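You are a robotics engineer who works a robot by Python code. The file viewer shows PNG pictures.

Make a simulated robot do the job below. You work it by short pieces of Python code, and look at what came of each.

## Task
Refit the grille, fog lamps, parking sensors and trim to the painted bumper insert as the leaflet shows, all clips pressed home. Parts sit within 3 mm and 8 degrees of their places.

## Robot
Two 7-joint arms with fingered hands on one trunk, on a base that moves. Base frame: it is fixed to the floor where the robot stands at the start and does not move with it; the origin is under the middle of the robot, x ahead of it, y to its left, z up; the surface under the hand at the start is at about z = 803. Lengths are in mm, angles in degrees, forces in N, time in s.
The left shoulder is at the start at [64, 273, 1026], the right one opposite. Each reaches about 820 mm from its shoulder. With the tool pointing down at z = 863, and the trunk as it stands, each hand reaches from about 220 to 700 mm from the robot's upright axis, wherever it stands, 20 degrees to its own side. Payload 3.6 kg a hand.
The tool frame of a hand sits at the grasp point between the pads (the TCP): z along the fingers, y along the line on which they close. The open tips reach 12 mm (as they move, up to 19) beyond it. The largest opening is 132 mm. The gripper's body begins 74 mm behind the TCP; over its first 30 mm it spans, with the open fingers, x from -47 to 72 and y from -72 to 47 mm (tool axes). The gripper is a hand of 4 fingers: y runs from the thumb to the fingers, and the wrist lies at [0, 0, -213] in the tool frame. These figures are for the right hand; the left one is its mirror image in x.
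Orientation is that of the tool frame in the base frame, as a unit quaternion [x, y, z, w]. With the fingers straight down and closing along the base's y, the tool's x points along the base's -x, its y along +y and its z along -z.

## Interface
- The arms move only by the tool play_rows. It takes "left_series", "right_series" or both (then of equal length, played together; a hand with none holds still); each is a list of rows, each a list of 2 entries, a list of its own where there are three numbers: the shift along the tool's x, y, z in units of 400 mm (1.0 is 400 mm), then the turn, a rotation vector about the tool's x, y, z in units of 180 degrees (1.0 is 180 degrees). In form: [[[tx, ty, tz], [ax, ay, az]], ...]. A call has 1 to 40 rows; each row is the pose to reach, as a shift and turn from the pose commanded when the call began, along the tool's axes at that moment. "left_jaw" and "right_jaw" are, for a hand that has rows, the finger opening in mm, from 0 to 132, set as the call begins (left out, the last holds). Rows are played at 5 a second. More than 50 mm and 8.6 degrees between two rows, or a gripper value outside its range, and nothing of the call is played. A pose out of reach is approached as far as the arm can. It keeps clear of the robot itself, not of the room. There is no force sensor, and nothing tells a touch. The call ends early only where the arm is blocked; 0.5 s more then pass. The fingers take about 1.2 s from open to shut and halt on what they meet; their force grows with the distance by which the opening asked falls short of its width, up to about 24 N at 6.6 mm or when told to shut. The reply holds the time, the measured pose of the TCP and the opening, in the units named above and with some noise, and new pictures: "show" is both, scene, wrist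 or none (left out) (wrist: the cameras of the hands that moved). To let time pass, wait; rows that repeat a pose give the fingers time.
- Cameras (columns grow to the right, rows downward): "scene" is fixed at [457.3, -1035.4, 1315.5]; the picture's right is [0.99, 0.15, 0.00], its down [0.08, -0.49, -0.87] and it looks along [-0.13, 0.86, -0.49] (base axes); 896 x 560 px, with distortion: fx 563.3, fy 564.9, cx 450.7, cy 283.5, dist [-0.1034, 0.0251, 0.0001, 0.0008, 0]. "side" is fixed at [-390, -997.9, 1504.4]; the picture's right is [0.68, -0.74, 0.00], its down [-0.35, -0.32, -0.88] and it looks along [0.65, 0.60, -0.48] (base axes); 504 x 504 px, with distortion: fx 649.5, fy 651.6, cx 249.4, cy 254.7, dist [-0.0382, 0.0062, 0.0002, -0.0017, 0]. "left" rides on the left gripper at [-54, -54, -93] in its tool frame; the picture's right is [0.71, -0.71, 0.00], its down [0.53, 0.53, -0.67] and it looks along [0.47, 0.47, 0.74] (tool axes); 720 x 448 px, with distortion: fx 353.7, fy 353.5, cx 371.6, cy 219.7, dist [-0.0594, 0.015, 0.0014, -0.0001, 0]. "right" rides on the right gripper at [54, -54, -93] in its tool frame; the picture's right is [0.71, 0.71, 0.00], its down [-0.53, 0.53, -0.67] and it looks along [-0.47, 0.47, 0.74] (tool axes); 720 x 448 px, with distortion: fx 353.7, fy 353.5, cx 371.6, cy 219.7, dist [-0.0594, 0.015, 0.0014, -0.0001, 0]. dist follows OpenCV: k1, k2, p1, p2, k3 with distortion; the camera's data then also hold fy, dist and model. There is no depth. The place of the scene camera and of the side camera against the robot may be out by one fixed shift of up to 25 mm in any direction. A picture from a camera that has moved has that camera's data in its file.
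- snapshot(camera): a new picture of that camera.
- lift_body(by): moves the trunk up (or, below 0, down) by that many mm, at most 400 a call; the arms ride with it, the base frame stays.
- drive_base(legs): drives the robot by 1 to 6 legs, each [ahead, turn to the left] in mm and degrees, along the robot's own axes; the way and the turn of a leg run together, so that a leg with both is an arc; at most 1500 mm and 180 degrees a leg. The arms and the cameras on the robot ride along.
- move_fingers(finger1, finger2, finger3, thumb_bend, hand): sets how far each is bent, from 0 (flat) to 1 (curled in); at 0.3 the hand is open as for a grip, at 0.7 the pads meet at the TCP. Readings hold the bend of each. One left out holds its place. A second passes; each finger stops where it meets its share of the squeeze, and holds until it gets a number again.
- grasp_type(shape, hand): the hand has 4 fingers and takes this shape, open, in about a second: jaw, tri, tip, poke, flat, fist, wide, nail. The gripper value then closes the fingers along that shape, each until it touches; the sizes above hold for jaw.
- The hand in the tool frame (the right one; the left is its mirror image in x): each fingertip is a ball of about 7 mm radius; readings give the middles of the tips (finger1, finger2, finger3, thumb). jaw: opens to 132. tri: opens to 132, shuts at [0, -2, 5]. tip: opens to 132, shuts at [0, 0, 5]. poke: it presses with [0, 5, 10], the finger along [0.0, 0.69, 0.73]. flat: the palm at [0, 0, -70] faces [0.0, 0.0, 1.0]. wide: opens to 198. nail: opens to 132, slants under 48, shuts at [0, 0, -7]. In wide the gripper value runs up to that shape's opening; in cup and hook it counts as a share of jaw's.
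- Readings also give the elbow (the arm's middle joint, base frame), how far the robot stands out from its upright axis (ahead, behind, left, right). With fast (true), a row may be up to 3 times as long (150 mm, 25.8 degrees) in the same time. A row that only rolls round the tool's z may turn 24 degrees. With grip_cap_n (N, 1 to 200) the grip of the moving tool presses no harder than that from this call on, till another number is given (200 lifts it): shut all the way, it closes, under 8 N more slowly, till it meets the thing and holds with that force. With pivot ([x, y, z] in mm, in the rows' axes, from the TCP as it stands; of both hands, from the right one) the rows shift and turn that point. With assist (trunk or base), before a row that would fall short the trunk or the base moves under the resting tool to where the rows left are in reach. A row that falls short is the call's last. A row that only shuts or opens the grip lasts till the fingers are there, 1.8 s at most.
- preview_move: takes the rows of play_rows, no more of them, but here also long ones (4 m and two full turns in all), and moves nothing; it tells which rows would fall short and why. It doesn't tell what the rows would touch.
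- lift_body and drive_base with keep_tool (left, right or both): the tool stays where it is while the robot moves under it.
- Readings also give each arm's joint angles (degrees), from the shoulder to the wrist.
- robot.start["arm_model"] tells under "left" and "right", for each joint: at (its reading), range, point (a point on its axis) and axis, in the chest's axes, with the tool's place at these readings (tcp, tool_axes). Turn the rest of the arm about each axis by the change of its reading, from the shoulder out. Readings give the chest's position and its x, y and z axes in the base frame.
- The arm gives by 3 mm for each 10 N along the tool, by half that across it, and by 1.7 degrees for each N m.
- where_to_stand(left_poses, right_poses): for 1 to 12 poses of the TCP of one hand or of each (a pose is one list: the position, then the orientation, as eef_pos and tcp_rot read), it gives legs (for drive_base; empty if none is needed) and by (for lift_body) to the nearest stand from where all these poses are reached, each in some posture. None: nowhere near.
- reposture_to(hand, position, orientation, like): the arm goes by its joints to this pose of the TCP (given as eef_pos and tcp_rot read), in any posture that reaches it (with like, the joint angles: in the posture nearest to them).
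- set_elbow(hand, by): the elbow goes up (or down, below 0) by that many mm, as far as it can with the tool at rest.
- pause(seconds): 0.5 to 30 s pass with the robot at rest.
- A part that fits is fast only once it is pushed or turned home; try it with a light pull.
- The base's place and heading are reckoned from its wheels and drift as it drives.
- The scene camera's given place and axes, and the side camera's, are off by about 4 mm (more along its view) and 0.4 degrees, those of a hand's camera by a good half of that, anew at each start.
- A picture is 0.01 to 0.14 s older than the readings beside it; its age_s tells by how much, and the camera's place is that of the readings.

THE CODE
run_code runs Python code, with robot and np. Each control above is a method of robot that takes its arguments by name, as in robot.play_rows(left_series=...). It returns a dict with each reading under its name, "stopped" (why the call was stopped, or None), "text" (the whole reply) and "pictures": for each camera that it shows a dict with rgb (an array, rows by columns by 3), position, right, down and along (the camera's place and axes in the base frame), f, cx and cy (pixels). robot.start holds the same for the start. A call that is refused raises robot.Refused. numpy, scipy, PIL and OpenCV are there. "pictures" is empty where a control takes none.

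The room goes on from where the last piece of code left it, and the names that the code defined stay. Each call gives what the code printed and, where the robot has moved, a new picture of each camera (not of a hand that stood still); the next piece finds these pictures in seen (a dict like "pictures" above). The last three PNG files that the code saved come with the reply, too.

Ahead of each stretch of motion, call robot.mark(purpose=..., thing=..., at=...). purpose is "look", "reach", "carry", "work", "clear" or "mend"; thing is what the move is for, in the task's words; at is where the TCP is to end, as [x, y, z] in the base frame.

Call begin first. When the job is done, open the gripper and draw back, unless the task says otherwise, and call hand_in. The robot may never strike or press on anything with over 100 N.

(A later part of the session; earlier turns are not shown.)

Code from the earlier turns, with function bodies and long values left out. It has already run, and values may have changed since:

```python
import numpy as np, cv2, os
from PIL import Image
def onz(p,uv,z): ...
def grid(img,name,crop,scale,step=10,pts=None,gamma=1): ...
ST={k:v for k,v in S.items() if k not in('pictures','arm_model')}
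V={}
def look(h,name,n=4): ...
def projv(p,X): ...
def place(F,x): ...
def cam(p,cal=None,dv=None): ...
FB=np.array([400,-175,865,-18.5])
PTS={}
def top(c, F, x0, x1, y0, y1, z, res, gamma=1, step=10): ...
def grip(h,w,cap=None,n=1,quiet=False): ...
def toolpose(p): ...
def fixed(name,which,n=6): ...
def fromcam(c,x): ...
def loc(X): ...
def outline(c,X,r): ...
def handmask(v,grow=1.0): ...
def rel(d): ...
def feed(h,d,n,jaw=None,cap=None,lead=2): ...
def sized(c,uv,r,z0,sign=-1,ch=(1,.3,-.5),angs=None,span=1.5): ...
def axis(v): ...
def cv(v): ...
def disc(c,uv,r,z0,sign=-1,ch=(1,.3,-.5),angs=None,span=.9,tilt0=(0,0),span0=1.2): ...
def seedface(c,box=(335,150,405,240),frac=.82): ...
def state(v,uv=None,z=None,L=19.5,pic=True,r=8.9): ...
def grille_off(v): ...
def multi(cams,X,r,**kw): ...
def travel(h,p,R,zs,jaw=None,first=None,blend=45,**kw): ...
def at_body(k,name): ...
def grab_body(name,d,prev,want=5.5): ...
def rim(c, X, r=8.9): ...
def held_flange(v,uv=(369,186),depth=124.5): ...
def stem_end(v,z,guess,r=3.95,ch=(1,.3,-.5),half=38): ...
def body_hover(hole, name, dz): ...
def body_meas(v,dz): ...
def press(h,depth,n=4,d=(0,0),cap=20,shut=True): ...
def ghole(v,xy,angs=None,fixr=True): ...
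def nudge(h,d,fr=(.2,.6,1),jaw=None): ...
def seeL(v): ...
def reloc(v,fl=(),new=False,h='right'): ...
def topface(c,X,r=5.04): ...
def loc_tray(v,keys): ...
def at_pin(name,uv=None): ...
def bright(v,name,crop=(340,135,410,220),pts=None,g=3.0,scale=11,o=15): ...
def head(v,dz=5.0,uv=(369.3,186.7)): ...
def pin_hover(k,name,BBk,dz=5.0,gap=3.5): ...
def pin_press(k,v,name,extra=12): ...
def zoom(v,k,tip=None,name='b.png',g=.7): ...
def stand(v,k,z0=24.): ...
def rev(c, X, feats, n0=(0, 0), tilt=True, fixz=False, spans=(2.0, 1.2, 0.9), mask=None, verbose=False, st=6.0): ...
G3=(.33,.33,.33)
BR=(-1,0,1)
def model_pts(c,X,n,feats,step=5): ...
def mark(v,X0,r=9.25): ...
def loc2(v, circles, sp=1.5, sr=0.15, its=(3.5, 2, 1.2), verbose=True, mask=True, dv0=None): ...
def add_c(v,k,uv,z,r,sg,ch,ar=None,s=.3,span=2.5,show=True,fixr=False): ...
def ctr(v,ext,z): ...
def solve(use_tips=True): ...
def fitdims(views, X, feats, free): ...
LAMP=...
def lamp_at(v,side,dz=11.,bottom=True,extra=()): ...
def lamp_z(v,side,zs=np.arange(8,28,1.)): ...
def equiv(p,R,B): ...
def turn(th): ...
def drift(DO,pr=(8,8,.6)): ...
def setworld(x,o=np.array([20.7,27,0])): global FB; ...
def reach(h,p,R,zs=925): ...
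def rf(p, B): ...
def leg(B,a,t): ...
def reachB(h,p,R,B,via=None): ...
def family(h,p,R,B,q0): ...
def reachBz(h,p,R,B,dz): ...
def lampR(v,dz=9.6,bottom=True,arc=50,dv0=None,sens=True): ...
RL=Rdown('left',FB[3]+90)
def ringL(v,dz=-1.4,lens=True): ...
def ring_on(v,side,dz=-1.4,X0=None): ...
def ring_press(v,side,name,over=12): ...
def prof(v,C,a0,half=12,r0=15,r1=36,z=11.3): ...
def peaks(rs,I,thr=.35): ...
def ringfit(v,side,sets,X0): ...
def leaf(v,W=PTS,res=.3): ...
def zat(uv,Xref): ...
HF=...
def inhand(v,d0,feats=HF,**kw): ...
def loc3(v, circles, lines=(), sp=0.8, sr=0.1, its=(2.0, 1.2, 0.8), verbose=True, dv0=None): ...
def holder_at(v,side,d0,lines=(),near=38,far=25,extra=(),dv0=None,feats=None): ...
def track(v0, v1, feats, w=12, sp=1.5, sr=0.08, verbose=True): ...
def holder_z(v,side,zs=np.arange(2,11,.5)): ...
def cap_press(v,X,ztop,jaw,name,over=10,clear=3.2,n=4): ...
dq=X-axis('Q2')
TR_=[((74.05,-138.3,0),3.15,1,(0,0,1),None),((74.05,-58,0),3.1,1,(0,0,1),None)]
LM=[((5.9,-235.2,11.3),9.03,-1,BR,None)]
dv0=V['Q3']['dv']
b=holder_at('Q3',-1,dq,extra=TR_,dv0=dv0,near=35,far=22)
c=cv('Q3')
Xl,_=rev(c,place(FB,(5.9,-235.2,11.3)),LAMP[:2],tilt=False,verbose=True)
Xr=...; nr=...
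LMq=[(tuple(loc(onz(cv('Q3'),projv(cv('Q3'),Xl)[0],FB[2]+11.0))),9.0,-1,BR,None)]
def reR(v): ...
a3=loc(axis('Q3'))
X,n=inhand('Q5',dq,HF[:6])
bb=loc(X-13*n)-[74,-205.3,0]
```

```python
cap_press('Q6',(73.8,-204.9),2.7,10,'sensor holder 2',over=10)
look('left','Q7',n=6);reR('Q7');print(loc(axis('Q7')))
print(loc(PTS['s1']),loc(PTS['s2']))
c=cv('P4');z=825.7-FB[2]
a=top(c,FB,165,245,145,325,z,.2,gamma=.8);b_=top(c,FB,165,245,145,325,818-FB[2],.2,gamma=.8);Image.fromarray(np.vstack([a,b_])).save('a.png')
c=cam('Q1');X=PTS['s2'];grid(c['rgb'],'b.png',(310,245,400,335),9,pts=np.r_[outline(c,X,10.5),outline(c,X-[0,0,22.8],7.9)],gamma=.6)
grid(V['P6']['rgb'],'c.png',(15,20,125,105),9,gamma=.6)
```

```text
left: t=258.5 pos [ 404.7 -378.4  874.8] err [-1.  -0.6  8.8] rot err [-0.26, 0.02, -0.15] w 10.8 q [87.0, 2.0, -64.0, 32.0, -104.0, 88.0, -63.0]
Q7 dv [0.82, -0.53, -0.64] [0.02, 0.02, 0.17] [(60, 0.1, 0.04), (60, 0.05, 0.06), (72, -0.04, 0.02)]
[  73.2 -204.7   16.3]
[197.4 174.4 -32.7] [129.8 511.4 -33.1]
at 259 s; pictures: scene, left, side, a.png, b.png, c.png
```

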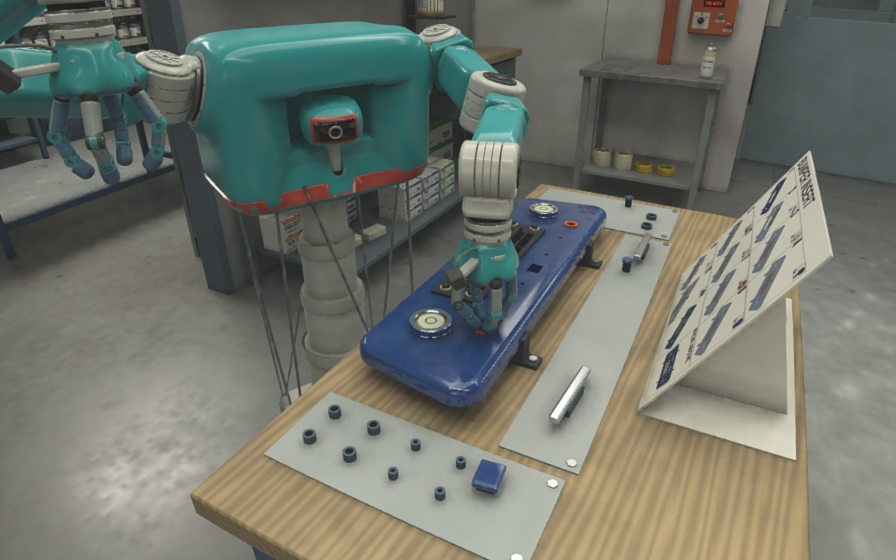

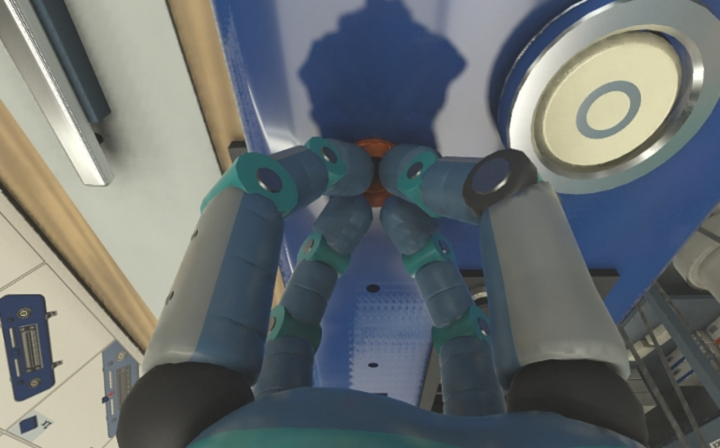

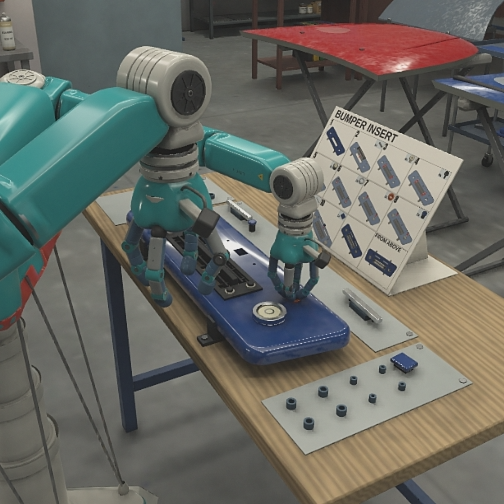

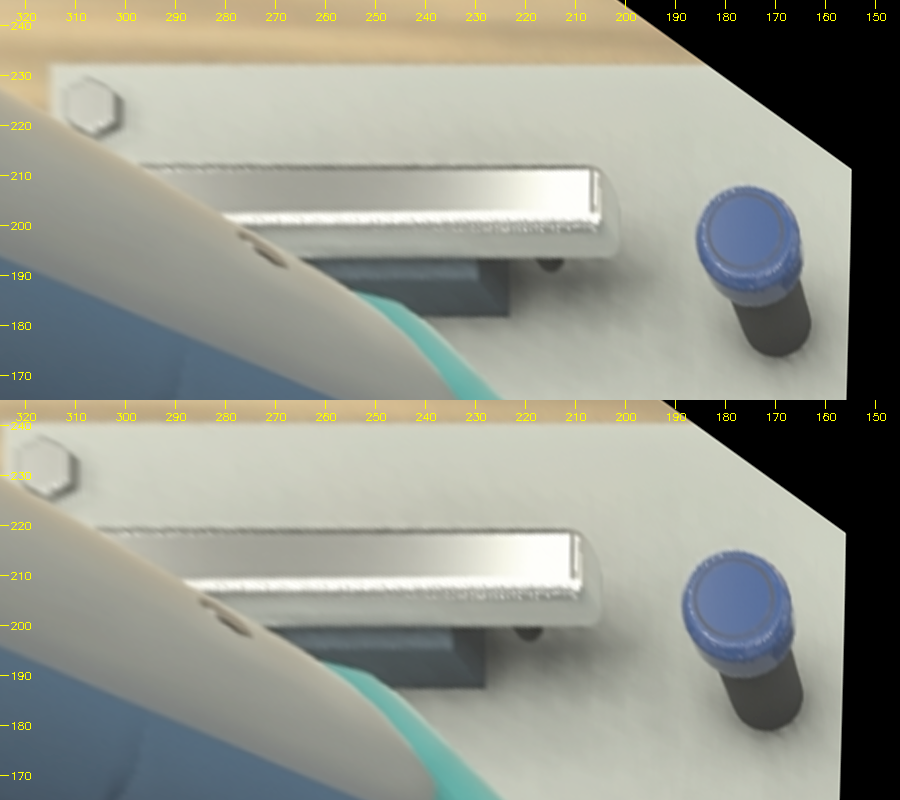

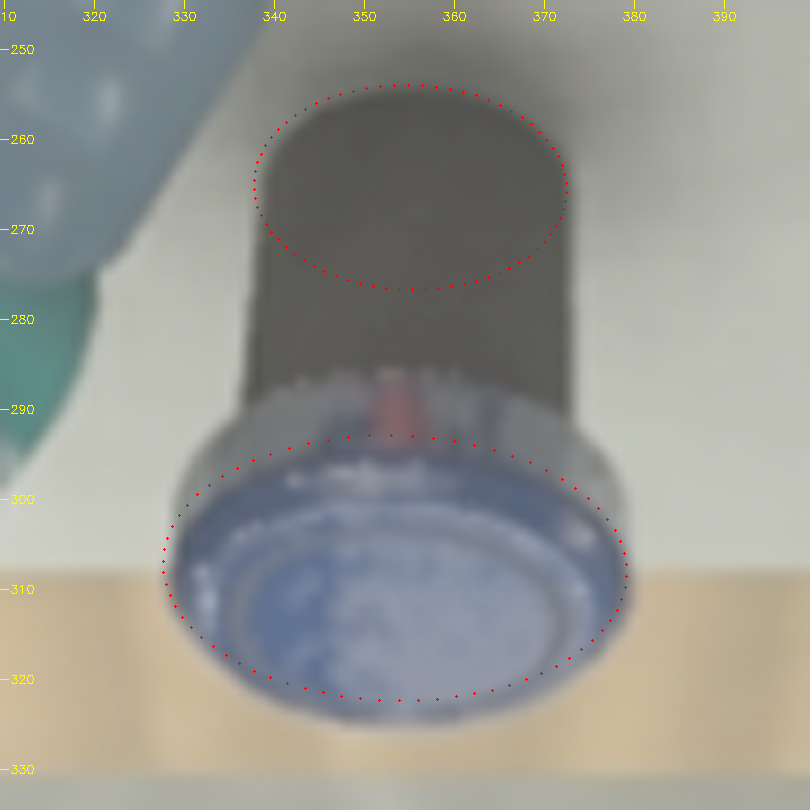

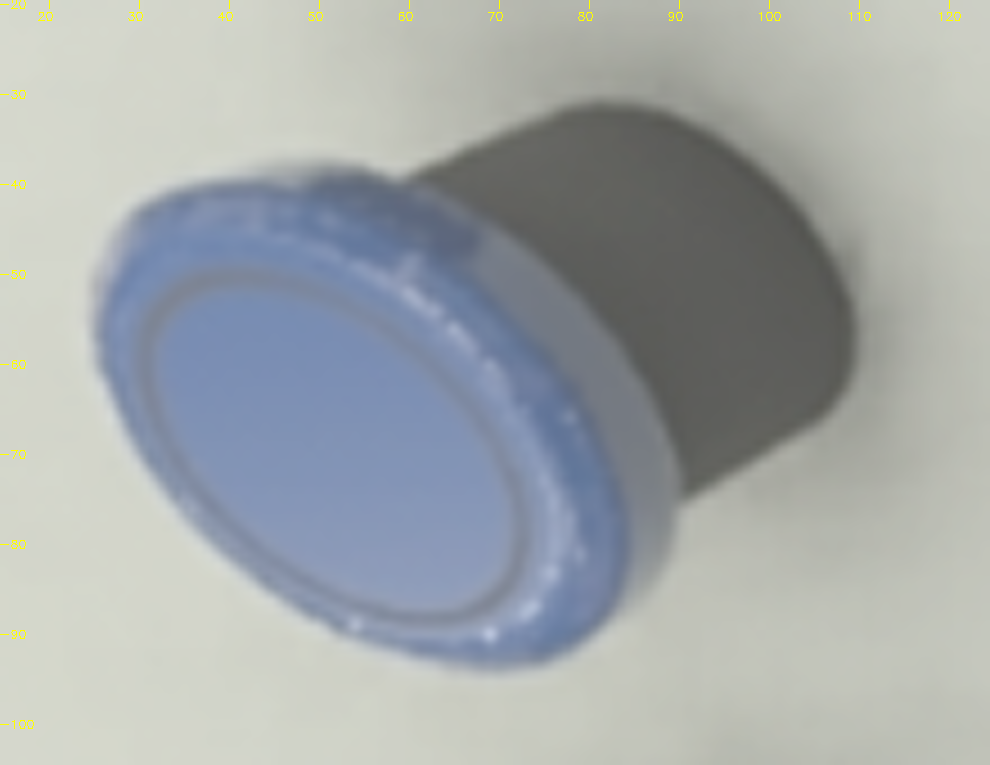

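```python
p=place(FB,(197.2,174.8,830.5-FB[2]))
robot.mark(purpose='reach',thing='parking sensor 1',at=p.tolist())
travel('left',p-[-1.2,1.5,0],RL,898,jaw=34,first=(18,),blend=30,v=45)
look('left','S1',n=10);c=cam('S1');print(toolpose('S1')[0],ST['left_fingertips'])
X=np.r_[p[:2],828];grid(c['rgb'],'a.png',(300,105,450,250),7,pts=np.r_[outline(c,X,7.6),outline(c,X-[0,0,1.7],10.5),outline(c,X-[0,0,25],7.8)],gamma=.6)
```

```text
left: t=261.9 pos [646.5 -59.3 829.7] err [-1.5  0.9 -0.8] rot err [0.06, 0.1, 0.17] w 34.2 q [54.0, 62.0, -54.0, 85.0, -102.0, 85.0, -76.0]
[647.4 -57.8 830.7] [[-23.9, 0.0, 4.8], [0.4, 24.2, 5.4], [24.3, -0.4, 4.3], [-0.3, -24.1, 5.2]]
at 262 s; pictures: scene, left, side, a.png
```

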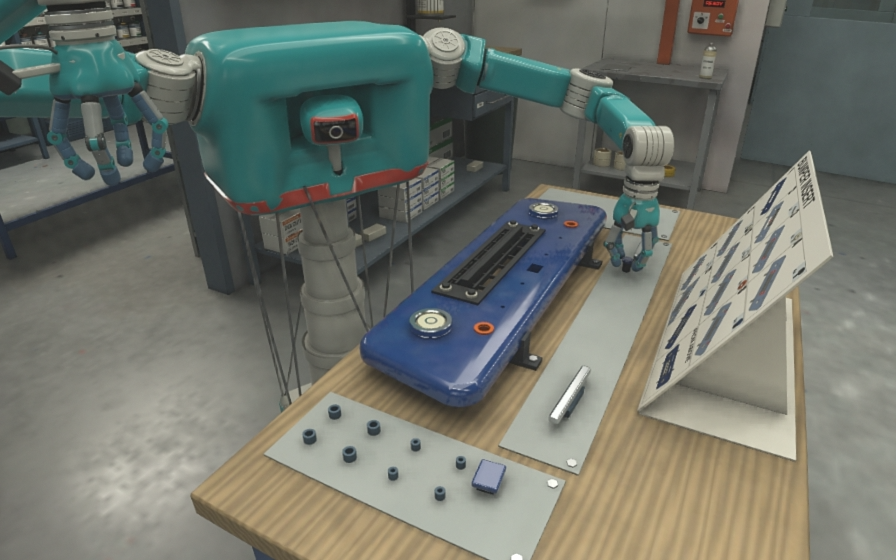

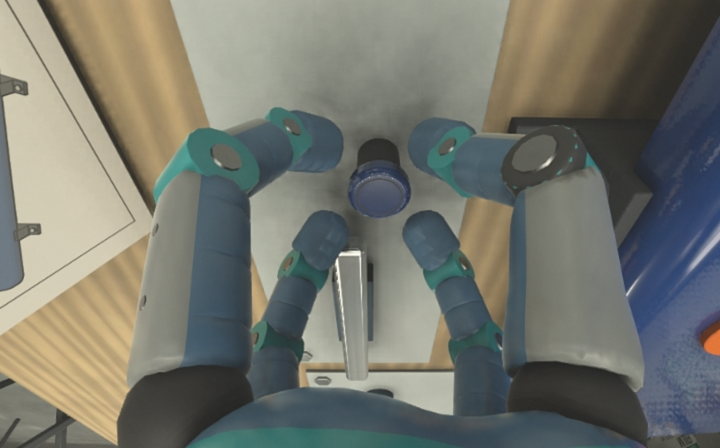

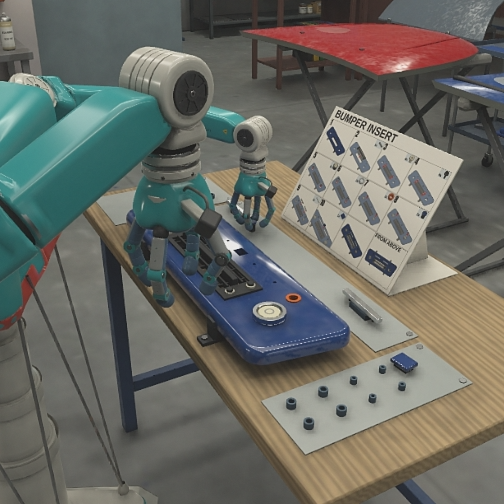

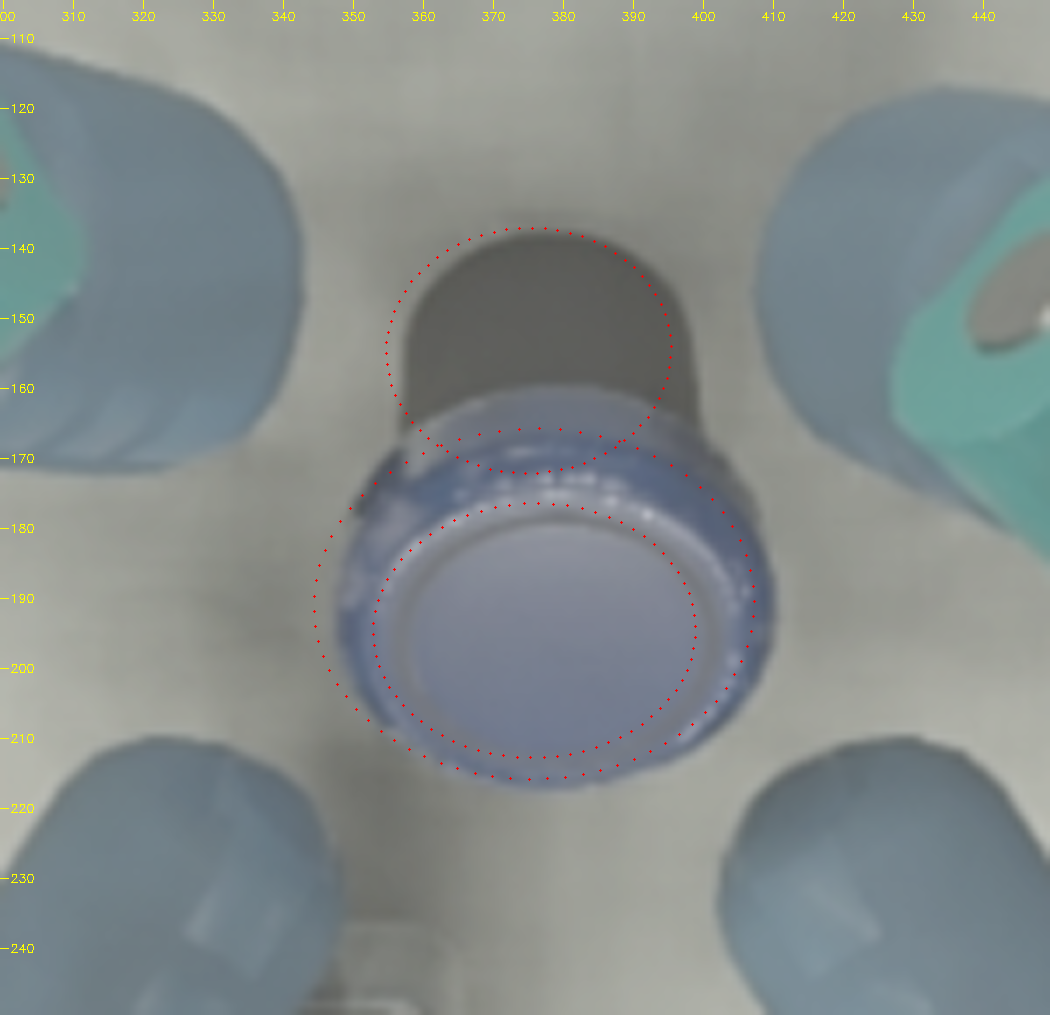

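```python
import inspect
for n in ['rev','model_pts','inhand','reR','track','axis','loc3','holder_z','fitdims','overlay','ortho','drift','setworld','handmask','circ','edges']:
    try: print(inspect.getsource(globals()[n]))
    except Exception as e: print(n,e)
print(type(V['S1']), V['S1'].keys())
from PIL import Image
Image.fromarray(np.clip(V['S1']['rgb'],0,255).astype(np.uint8)).resize((1440,896),Image.LANCZOS).save('s1.png')
```

```text
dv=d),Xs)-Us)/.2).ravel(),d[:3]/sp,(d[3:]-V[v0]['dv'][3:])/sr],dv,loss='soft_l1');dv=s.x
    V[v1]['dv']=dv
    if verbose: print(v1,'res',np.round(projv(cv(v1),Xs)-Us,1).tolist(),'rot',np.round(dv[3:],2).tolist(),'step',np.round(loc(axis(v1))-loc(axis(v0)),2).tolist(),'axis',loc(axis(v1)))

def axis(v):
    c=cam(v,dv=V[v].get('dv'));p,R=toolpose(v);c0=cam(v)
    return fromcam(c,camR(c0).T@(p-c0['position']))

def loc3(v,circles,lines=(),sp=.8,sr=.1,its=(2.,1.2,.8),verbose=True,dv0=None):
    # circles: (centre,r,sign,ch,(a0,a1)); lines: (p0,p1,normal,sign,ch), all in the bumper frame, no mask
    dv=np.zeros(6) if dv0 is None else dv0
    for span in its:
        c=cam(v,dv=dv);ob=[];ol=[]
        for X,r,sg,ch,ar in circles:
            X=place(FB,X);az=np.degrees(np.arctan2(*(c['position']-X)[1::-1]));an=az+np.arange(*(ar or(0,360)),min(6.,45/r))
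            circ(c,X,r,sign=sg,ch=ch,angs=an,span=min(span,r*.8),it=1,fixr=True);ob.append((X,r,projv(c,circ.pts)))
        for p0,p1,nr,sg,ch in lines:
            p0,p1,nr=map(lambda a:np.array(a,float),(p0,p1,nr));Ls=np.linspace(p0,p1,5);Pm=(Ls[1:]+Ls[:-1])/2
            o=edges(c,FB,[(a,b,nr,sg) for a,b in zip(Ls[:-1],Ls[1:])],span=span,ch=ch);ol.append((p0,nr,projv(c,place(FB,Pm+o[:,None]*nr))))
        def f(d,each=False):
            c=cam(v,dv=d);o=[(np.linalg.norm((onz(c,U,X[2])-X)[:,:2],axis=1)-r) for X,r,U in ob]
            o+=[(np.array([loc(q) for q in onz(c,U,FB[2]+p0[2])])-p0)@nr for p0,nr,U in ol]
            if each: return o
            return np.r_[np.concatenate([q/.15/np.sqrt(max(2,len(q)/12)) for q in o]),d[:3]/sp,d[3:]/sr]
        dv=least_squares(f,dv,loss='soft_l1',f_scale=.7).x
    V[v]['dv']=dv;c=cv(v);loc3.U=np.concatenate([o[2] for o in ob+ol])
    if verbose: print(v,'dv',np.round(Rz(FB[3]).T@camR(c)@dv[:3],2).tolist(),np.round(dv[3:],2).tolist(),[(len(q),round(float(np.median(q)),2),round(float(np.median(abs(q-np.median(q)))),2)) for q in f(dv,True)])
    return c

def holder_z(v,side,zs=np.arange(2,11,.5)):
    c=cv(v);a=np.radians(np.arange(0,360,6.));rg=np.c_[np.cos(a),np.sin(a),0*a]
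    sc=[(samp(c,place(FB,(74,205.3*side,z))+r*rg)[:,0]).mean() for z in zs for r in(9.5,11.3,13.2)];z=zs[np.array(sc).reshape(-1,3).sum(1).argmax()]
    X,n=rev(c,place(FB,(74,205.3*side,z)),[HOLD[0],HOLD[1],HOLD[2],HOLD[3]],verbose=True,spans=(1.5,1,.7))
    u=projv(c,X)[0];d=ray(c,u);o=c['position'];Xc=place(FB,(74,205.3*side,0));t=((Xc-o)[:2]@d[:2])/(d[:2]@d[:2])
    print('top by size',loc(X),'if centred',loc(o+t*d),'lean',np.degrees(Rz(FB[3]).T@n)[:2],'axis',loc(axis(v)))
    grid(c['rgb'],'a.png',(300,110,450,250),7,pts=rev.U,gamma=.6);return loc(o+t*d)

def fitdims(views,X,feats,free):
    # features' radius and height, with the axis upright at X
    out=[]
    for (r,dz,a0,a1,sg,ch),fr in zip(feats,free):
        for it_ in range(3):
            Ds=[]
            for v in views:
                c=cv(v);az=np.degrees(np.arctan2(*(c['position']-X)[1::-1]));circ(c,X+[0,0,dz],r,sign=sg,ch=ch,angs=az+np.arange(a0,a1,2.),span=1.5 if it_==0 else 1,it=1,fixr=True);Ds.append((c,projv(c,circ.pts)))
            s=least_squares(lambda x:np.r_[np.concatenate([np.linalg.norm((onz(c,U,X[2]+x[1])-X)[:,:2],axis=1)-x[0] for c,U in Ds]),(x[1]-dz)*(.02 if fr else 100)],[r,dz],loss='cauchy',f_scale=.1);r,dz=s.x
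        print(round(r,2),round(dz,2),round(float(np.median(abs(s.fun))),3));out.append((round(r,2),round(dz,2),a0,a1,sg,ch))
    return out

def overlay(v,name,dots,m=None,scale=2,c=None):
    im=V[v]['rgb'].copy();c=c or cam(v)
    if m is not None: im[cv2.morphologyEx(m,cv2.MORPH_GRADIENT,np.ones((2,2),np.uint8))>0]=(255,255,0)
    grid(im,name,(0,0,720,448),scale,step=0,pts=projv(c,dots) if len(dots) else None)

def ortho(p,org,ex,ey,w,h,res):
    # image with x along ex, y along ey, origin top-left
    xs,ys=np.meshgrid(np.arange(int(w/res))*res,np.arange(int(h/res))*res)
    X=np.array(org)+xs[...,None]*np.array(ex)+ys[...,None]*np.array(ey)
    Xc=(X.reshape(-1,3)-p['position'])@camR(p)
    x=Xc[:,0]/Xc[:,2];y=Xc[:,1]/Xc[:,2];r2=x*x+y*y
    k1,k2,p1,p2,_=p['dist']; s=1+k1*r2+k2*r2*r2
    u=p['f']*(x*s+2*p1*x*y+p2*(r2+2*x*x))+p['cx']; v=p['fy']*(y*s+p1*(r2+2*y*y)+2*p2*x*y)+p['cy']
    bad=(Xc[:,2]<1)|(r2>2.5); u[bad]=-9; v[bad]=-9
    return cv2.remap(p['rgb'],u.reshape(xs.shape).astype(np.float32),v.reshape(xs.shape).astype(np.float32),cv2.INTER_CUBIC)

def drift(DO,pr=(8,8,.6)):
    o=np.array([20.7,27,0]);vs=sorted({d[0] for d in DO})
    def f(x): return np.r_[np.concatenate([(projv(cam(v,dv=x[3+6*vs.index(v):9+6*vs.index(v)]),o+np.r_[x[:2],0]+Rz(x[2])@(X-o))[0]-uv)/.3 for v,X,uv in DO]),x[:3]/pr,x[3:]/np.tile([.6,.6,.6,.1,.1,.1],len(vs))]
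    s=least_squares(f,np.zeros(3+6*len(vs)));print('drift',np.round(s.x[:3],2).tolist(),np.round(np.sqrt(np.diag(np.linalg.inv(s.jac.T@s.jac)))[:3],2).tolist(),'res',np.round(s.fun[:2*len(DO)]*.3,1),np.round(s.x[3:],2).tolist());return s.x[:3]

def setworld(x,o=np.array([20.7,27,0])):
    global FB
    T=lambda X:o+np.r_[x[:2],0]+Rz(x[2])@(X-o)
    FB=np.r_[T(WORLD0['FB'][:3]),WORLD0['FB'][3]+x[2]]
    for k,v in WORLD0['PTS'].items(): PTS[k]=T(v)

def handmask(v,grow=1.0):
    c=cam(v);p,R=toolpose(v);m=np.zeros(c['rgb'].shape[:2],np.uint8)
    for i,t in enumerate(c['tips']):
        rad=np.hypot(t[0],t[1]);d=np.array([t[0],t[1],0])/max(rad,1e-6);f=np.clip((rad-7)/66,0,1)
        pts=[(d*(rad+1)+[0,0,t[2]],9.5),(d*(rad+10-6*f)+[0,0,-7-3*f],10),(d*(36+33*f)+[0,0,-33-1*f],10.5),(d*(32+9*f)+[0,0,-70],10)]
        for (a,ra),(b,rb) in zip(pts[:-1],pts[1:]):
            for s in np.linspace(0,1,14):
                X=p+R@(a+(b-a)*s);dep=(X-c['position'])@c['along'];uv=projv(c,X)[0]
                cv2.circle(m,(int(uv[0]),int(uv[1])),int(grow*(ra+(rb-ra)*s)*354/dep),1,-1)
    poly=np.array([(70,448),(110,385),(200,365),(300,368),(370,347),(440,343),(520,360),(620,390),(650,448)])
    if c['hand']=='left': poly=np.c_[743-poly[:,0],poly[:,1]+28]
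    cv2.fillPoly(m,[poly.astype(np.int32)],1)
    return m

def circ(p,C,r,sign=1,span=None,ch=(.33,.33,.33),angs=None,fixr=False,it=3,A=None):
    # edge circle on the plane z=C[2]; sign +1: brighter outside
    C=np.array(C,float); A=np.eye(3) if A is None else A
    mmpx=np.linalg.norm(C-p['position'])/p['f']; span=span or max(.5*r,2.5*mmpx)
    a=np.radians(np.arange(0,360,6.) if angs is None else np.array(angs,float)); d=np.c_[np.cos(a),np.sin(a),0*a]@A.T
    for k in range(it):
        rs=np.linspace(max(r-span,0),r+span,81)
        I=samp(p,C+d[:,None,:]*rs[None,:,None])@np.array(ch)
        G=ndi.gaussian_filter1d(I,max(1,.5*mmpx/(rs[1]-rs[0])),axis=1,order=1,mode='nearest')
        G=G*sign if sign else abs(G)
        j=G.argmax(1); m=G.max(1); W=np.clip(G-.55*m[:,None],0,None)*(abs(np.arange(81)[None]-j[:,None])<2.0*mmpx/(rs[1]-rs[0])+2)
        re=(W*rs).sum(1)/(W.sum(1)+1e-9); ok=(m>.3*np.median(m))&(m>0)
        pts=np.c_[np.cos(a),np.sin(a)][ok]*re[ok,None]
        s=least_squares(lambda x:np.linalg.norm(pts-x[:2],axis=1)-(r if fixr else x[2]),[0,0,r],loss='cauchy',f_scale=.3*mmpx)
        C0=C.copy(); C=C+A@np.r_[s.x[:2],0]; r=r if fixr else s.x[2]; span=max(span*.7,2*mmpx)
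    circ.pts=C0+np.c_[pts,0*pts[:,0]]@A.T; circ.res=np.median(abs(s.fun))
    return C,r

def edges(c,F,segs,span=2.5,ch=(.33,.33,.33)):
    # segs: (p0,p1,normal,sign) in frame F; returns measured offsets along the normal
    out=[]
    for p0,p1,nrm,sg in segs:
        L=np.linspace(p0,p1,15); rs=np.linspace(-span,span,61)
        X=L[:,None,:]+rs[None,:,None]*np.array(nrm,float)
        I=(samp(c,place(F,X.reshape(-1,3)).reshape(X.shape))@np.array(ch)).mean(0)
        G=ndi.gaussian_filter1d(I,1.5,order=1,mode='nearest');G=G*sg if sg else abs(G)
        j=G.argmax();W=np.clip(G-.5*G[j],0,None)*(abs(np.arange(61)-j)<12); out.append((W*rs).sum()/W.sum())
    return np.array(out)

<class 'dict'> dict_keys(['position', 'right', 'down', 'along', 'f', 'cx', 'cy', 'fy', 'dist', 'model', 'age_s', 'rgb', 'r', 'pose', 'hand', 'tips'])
at 262 s; pictures: s1.png
```

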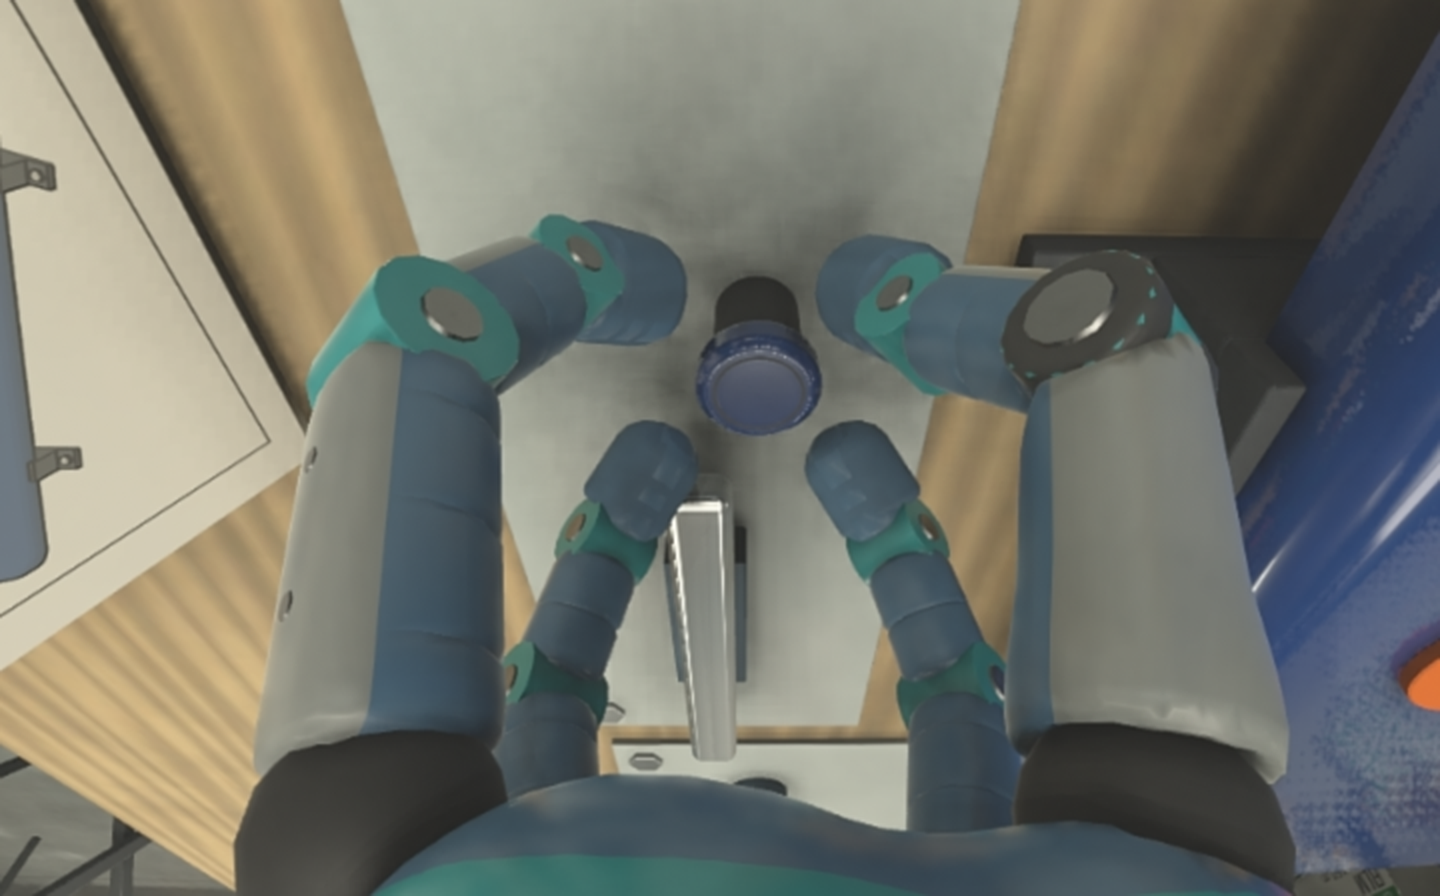

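```python
fixed('scS','scene');fixed('sdS','side')
Image.fromarray(V['scS']['rgb']).resize((1792,1120),Image.LANCZOS).save('a.png')
ims=[V[k]['rgb'] for k in ('r0','v1','l0','lq','Rp','Rq')]
Image.fromarray(np.vstack([np.hstack(ims[:2]),np.hstack(ims[2:4]),np.hstack(ims[4:])])).save('b.png')
Image.fromarray(V['sdS']['rgb']).resize((1260,1260),Image.LANCZOS).save('c.png')
```

```text
at 262 s; pictures: a.png, b.png, c.png
```

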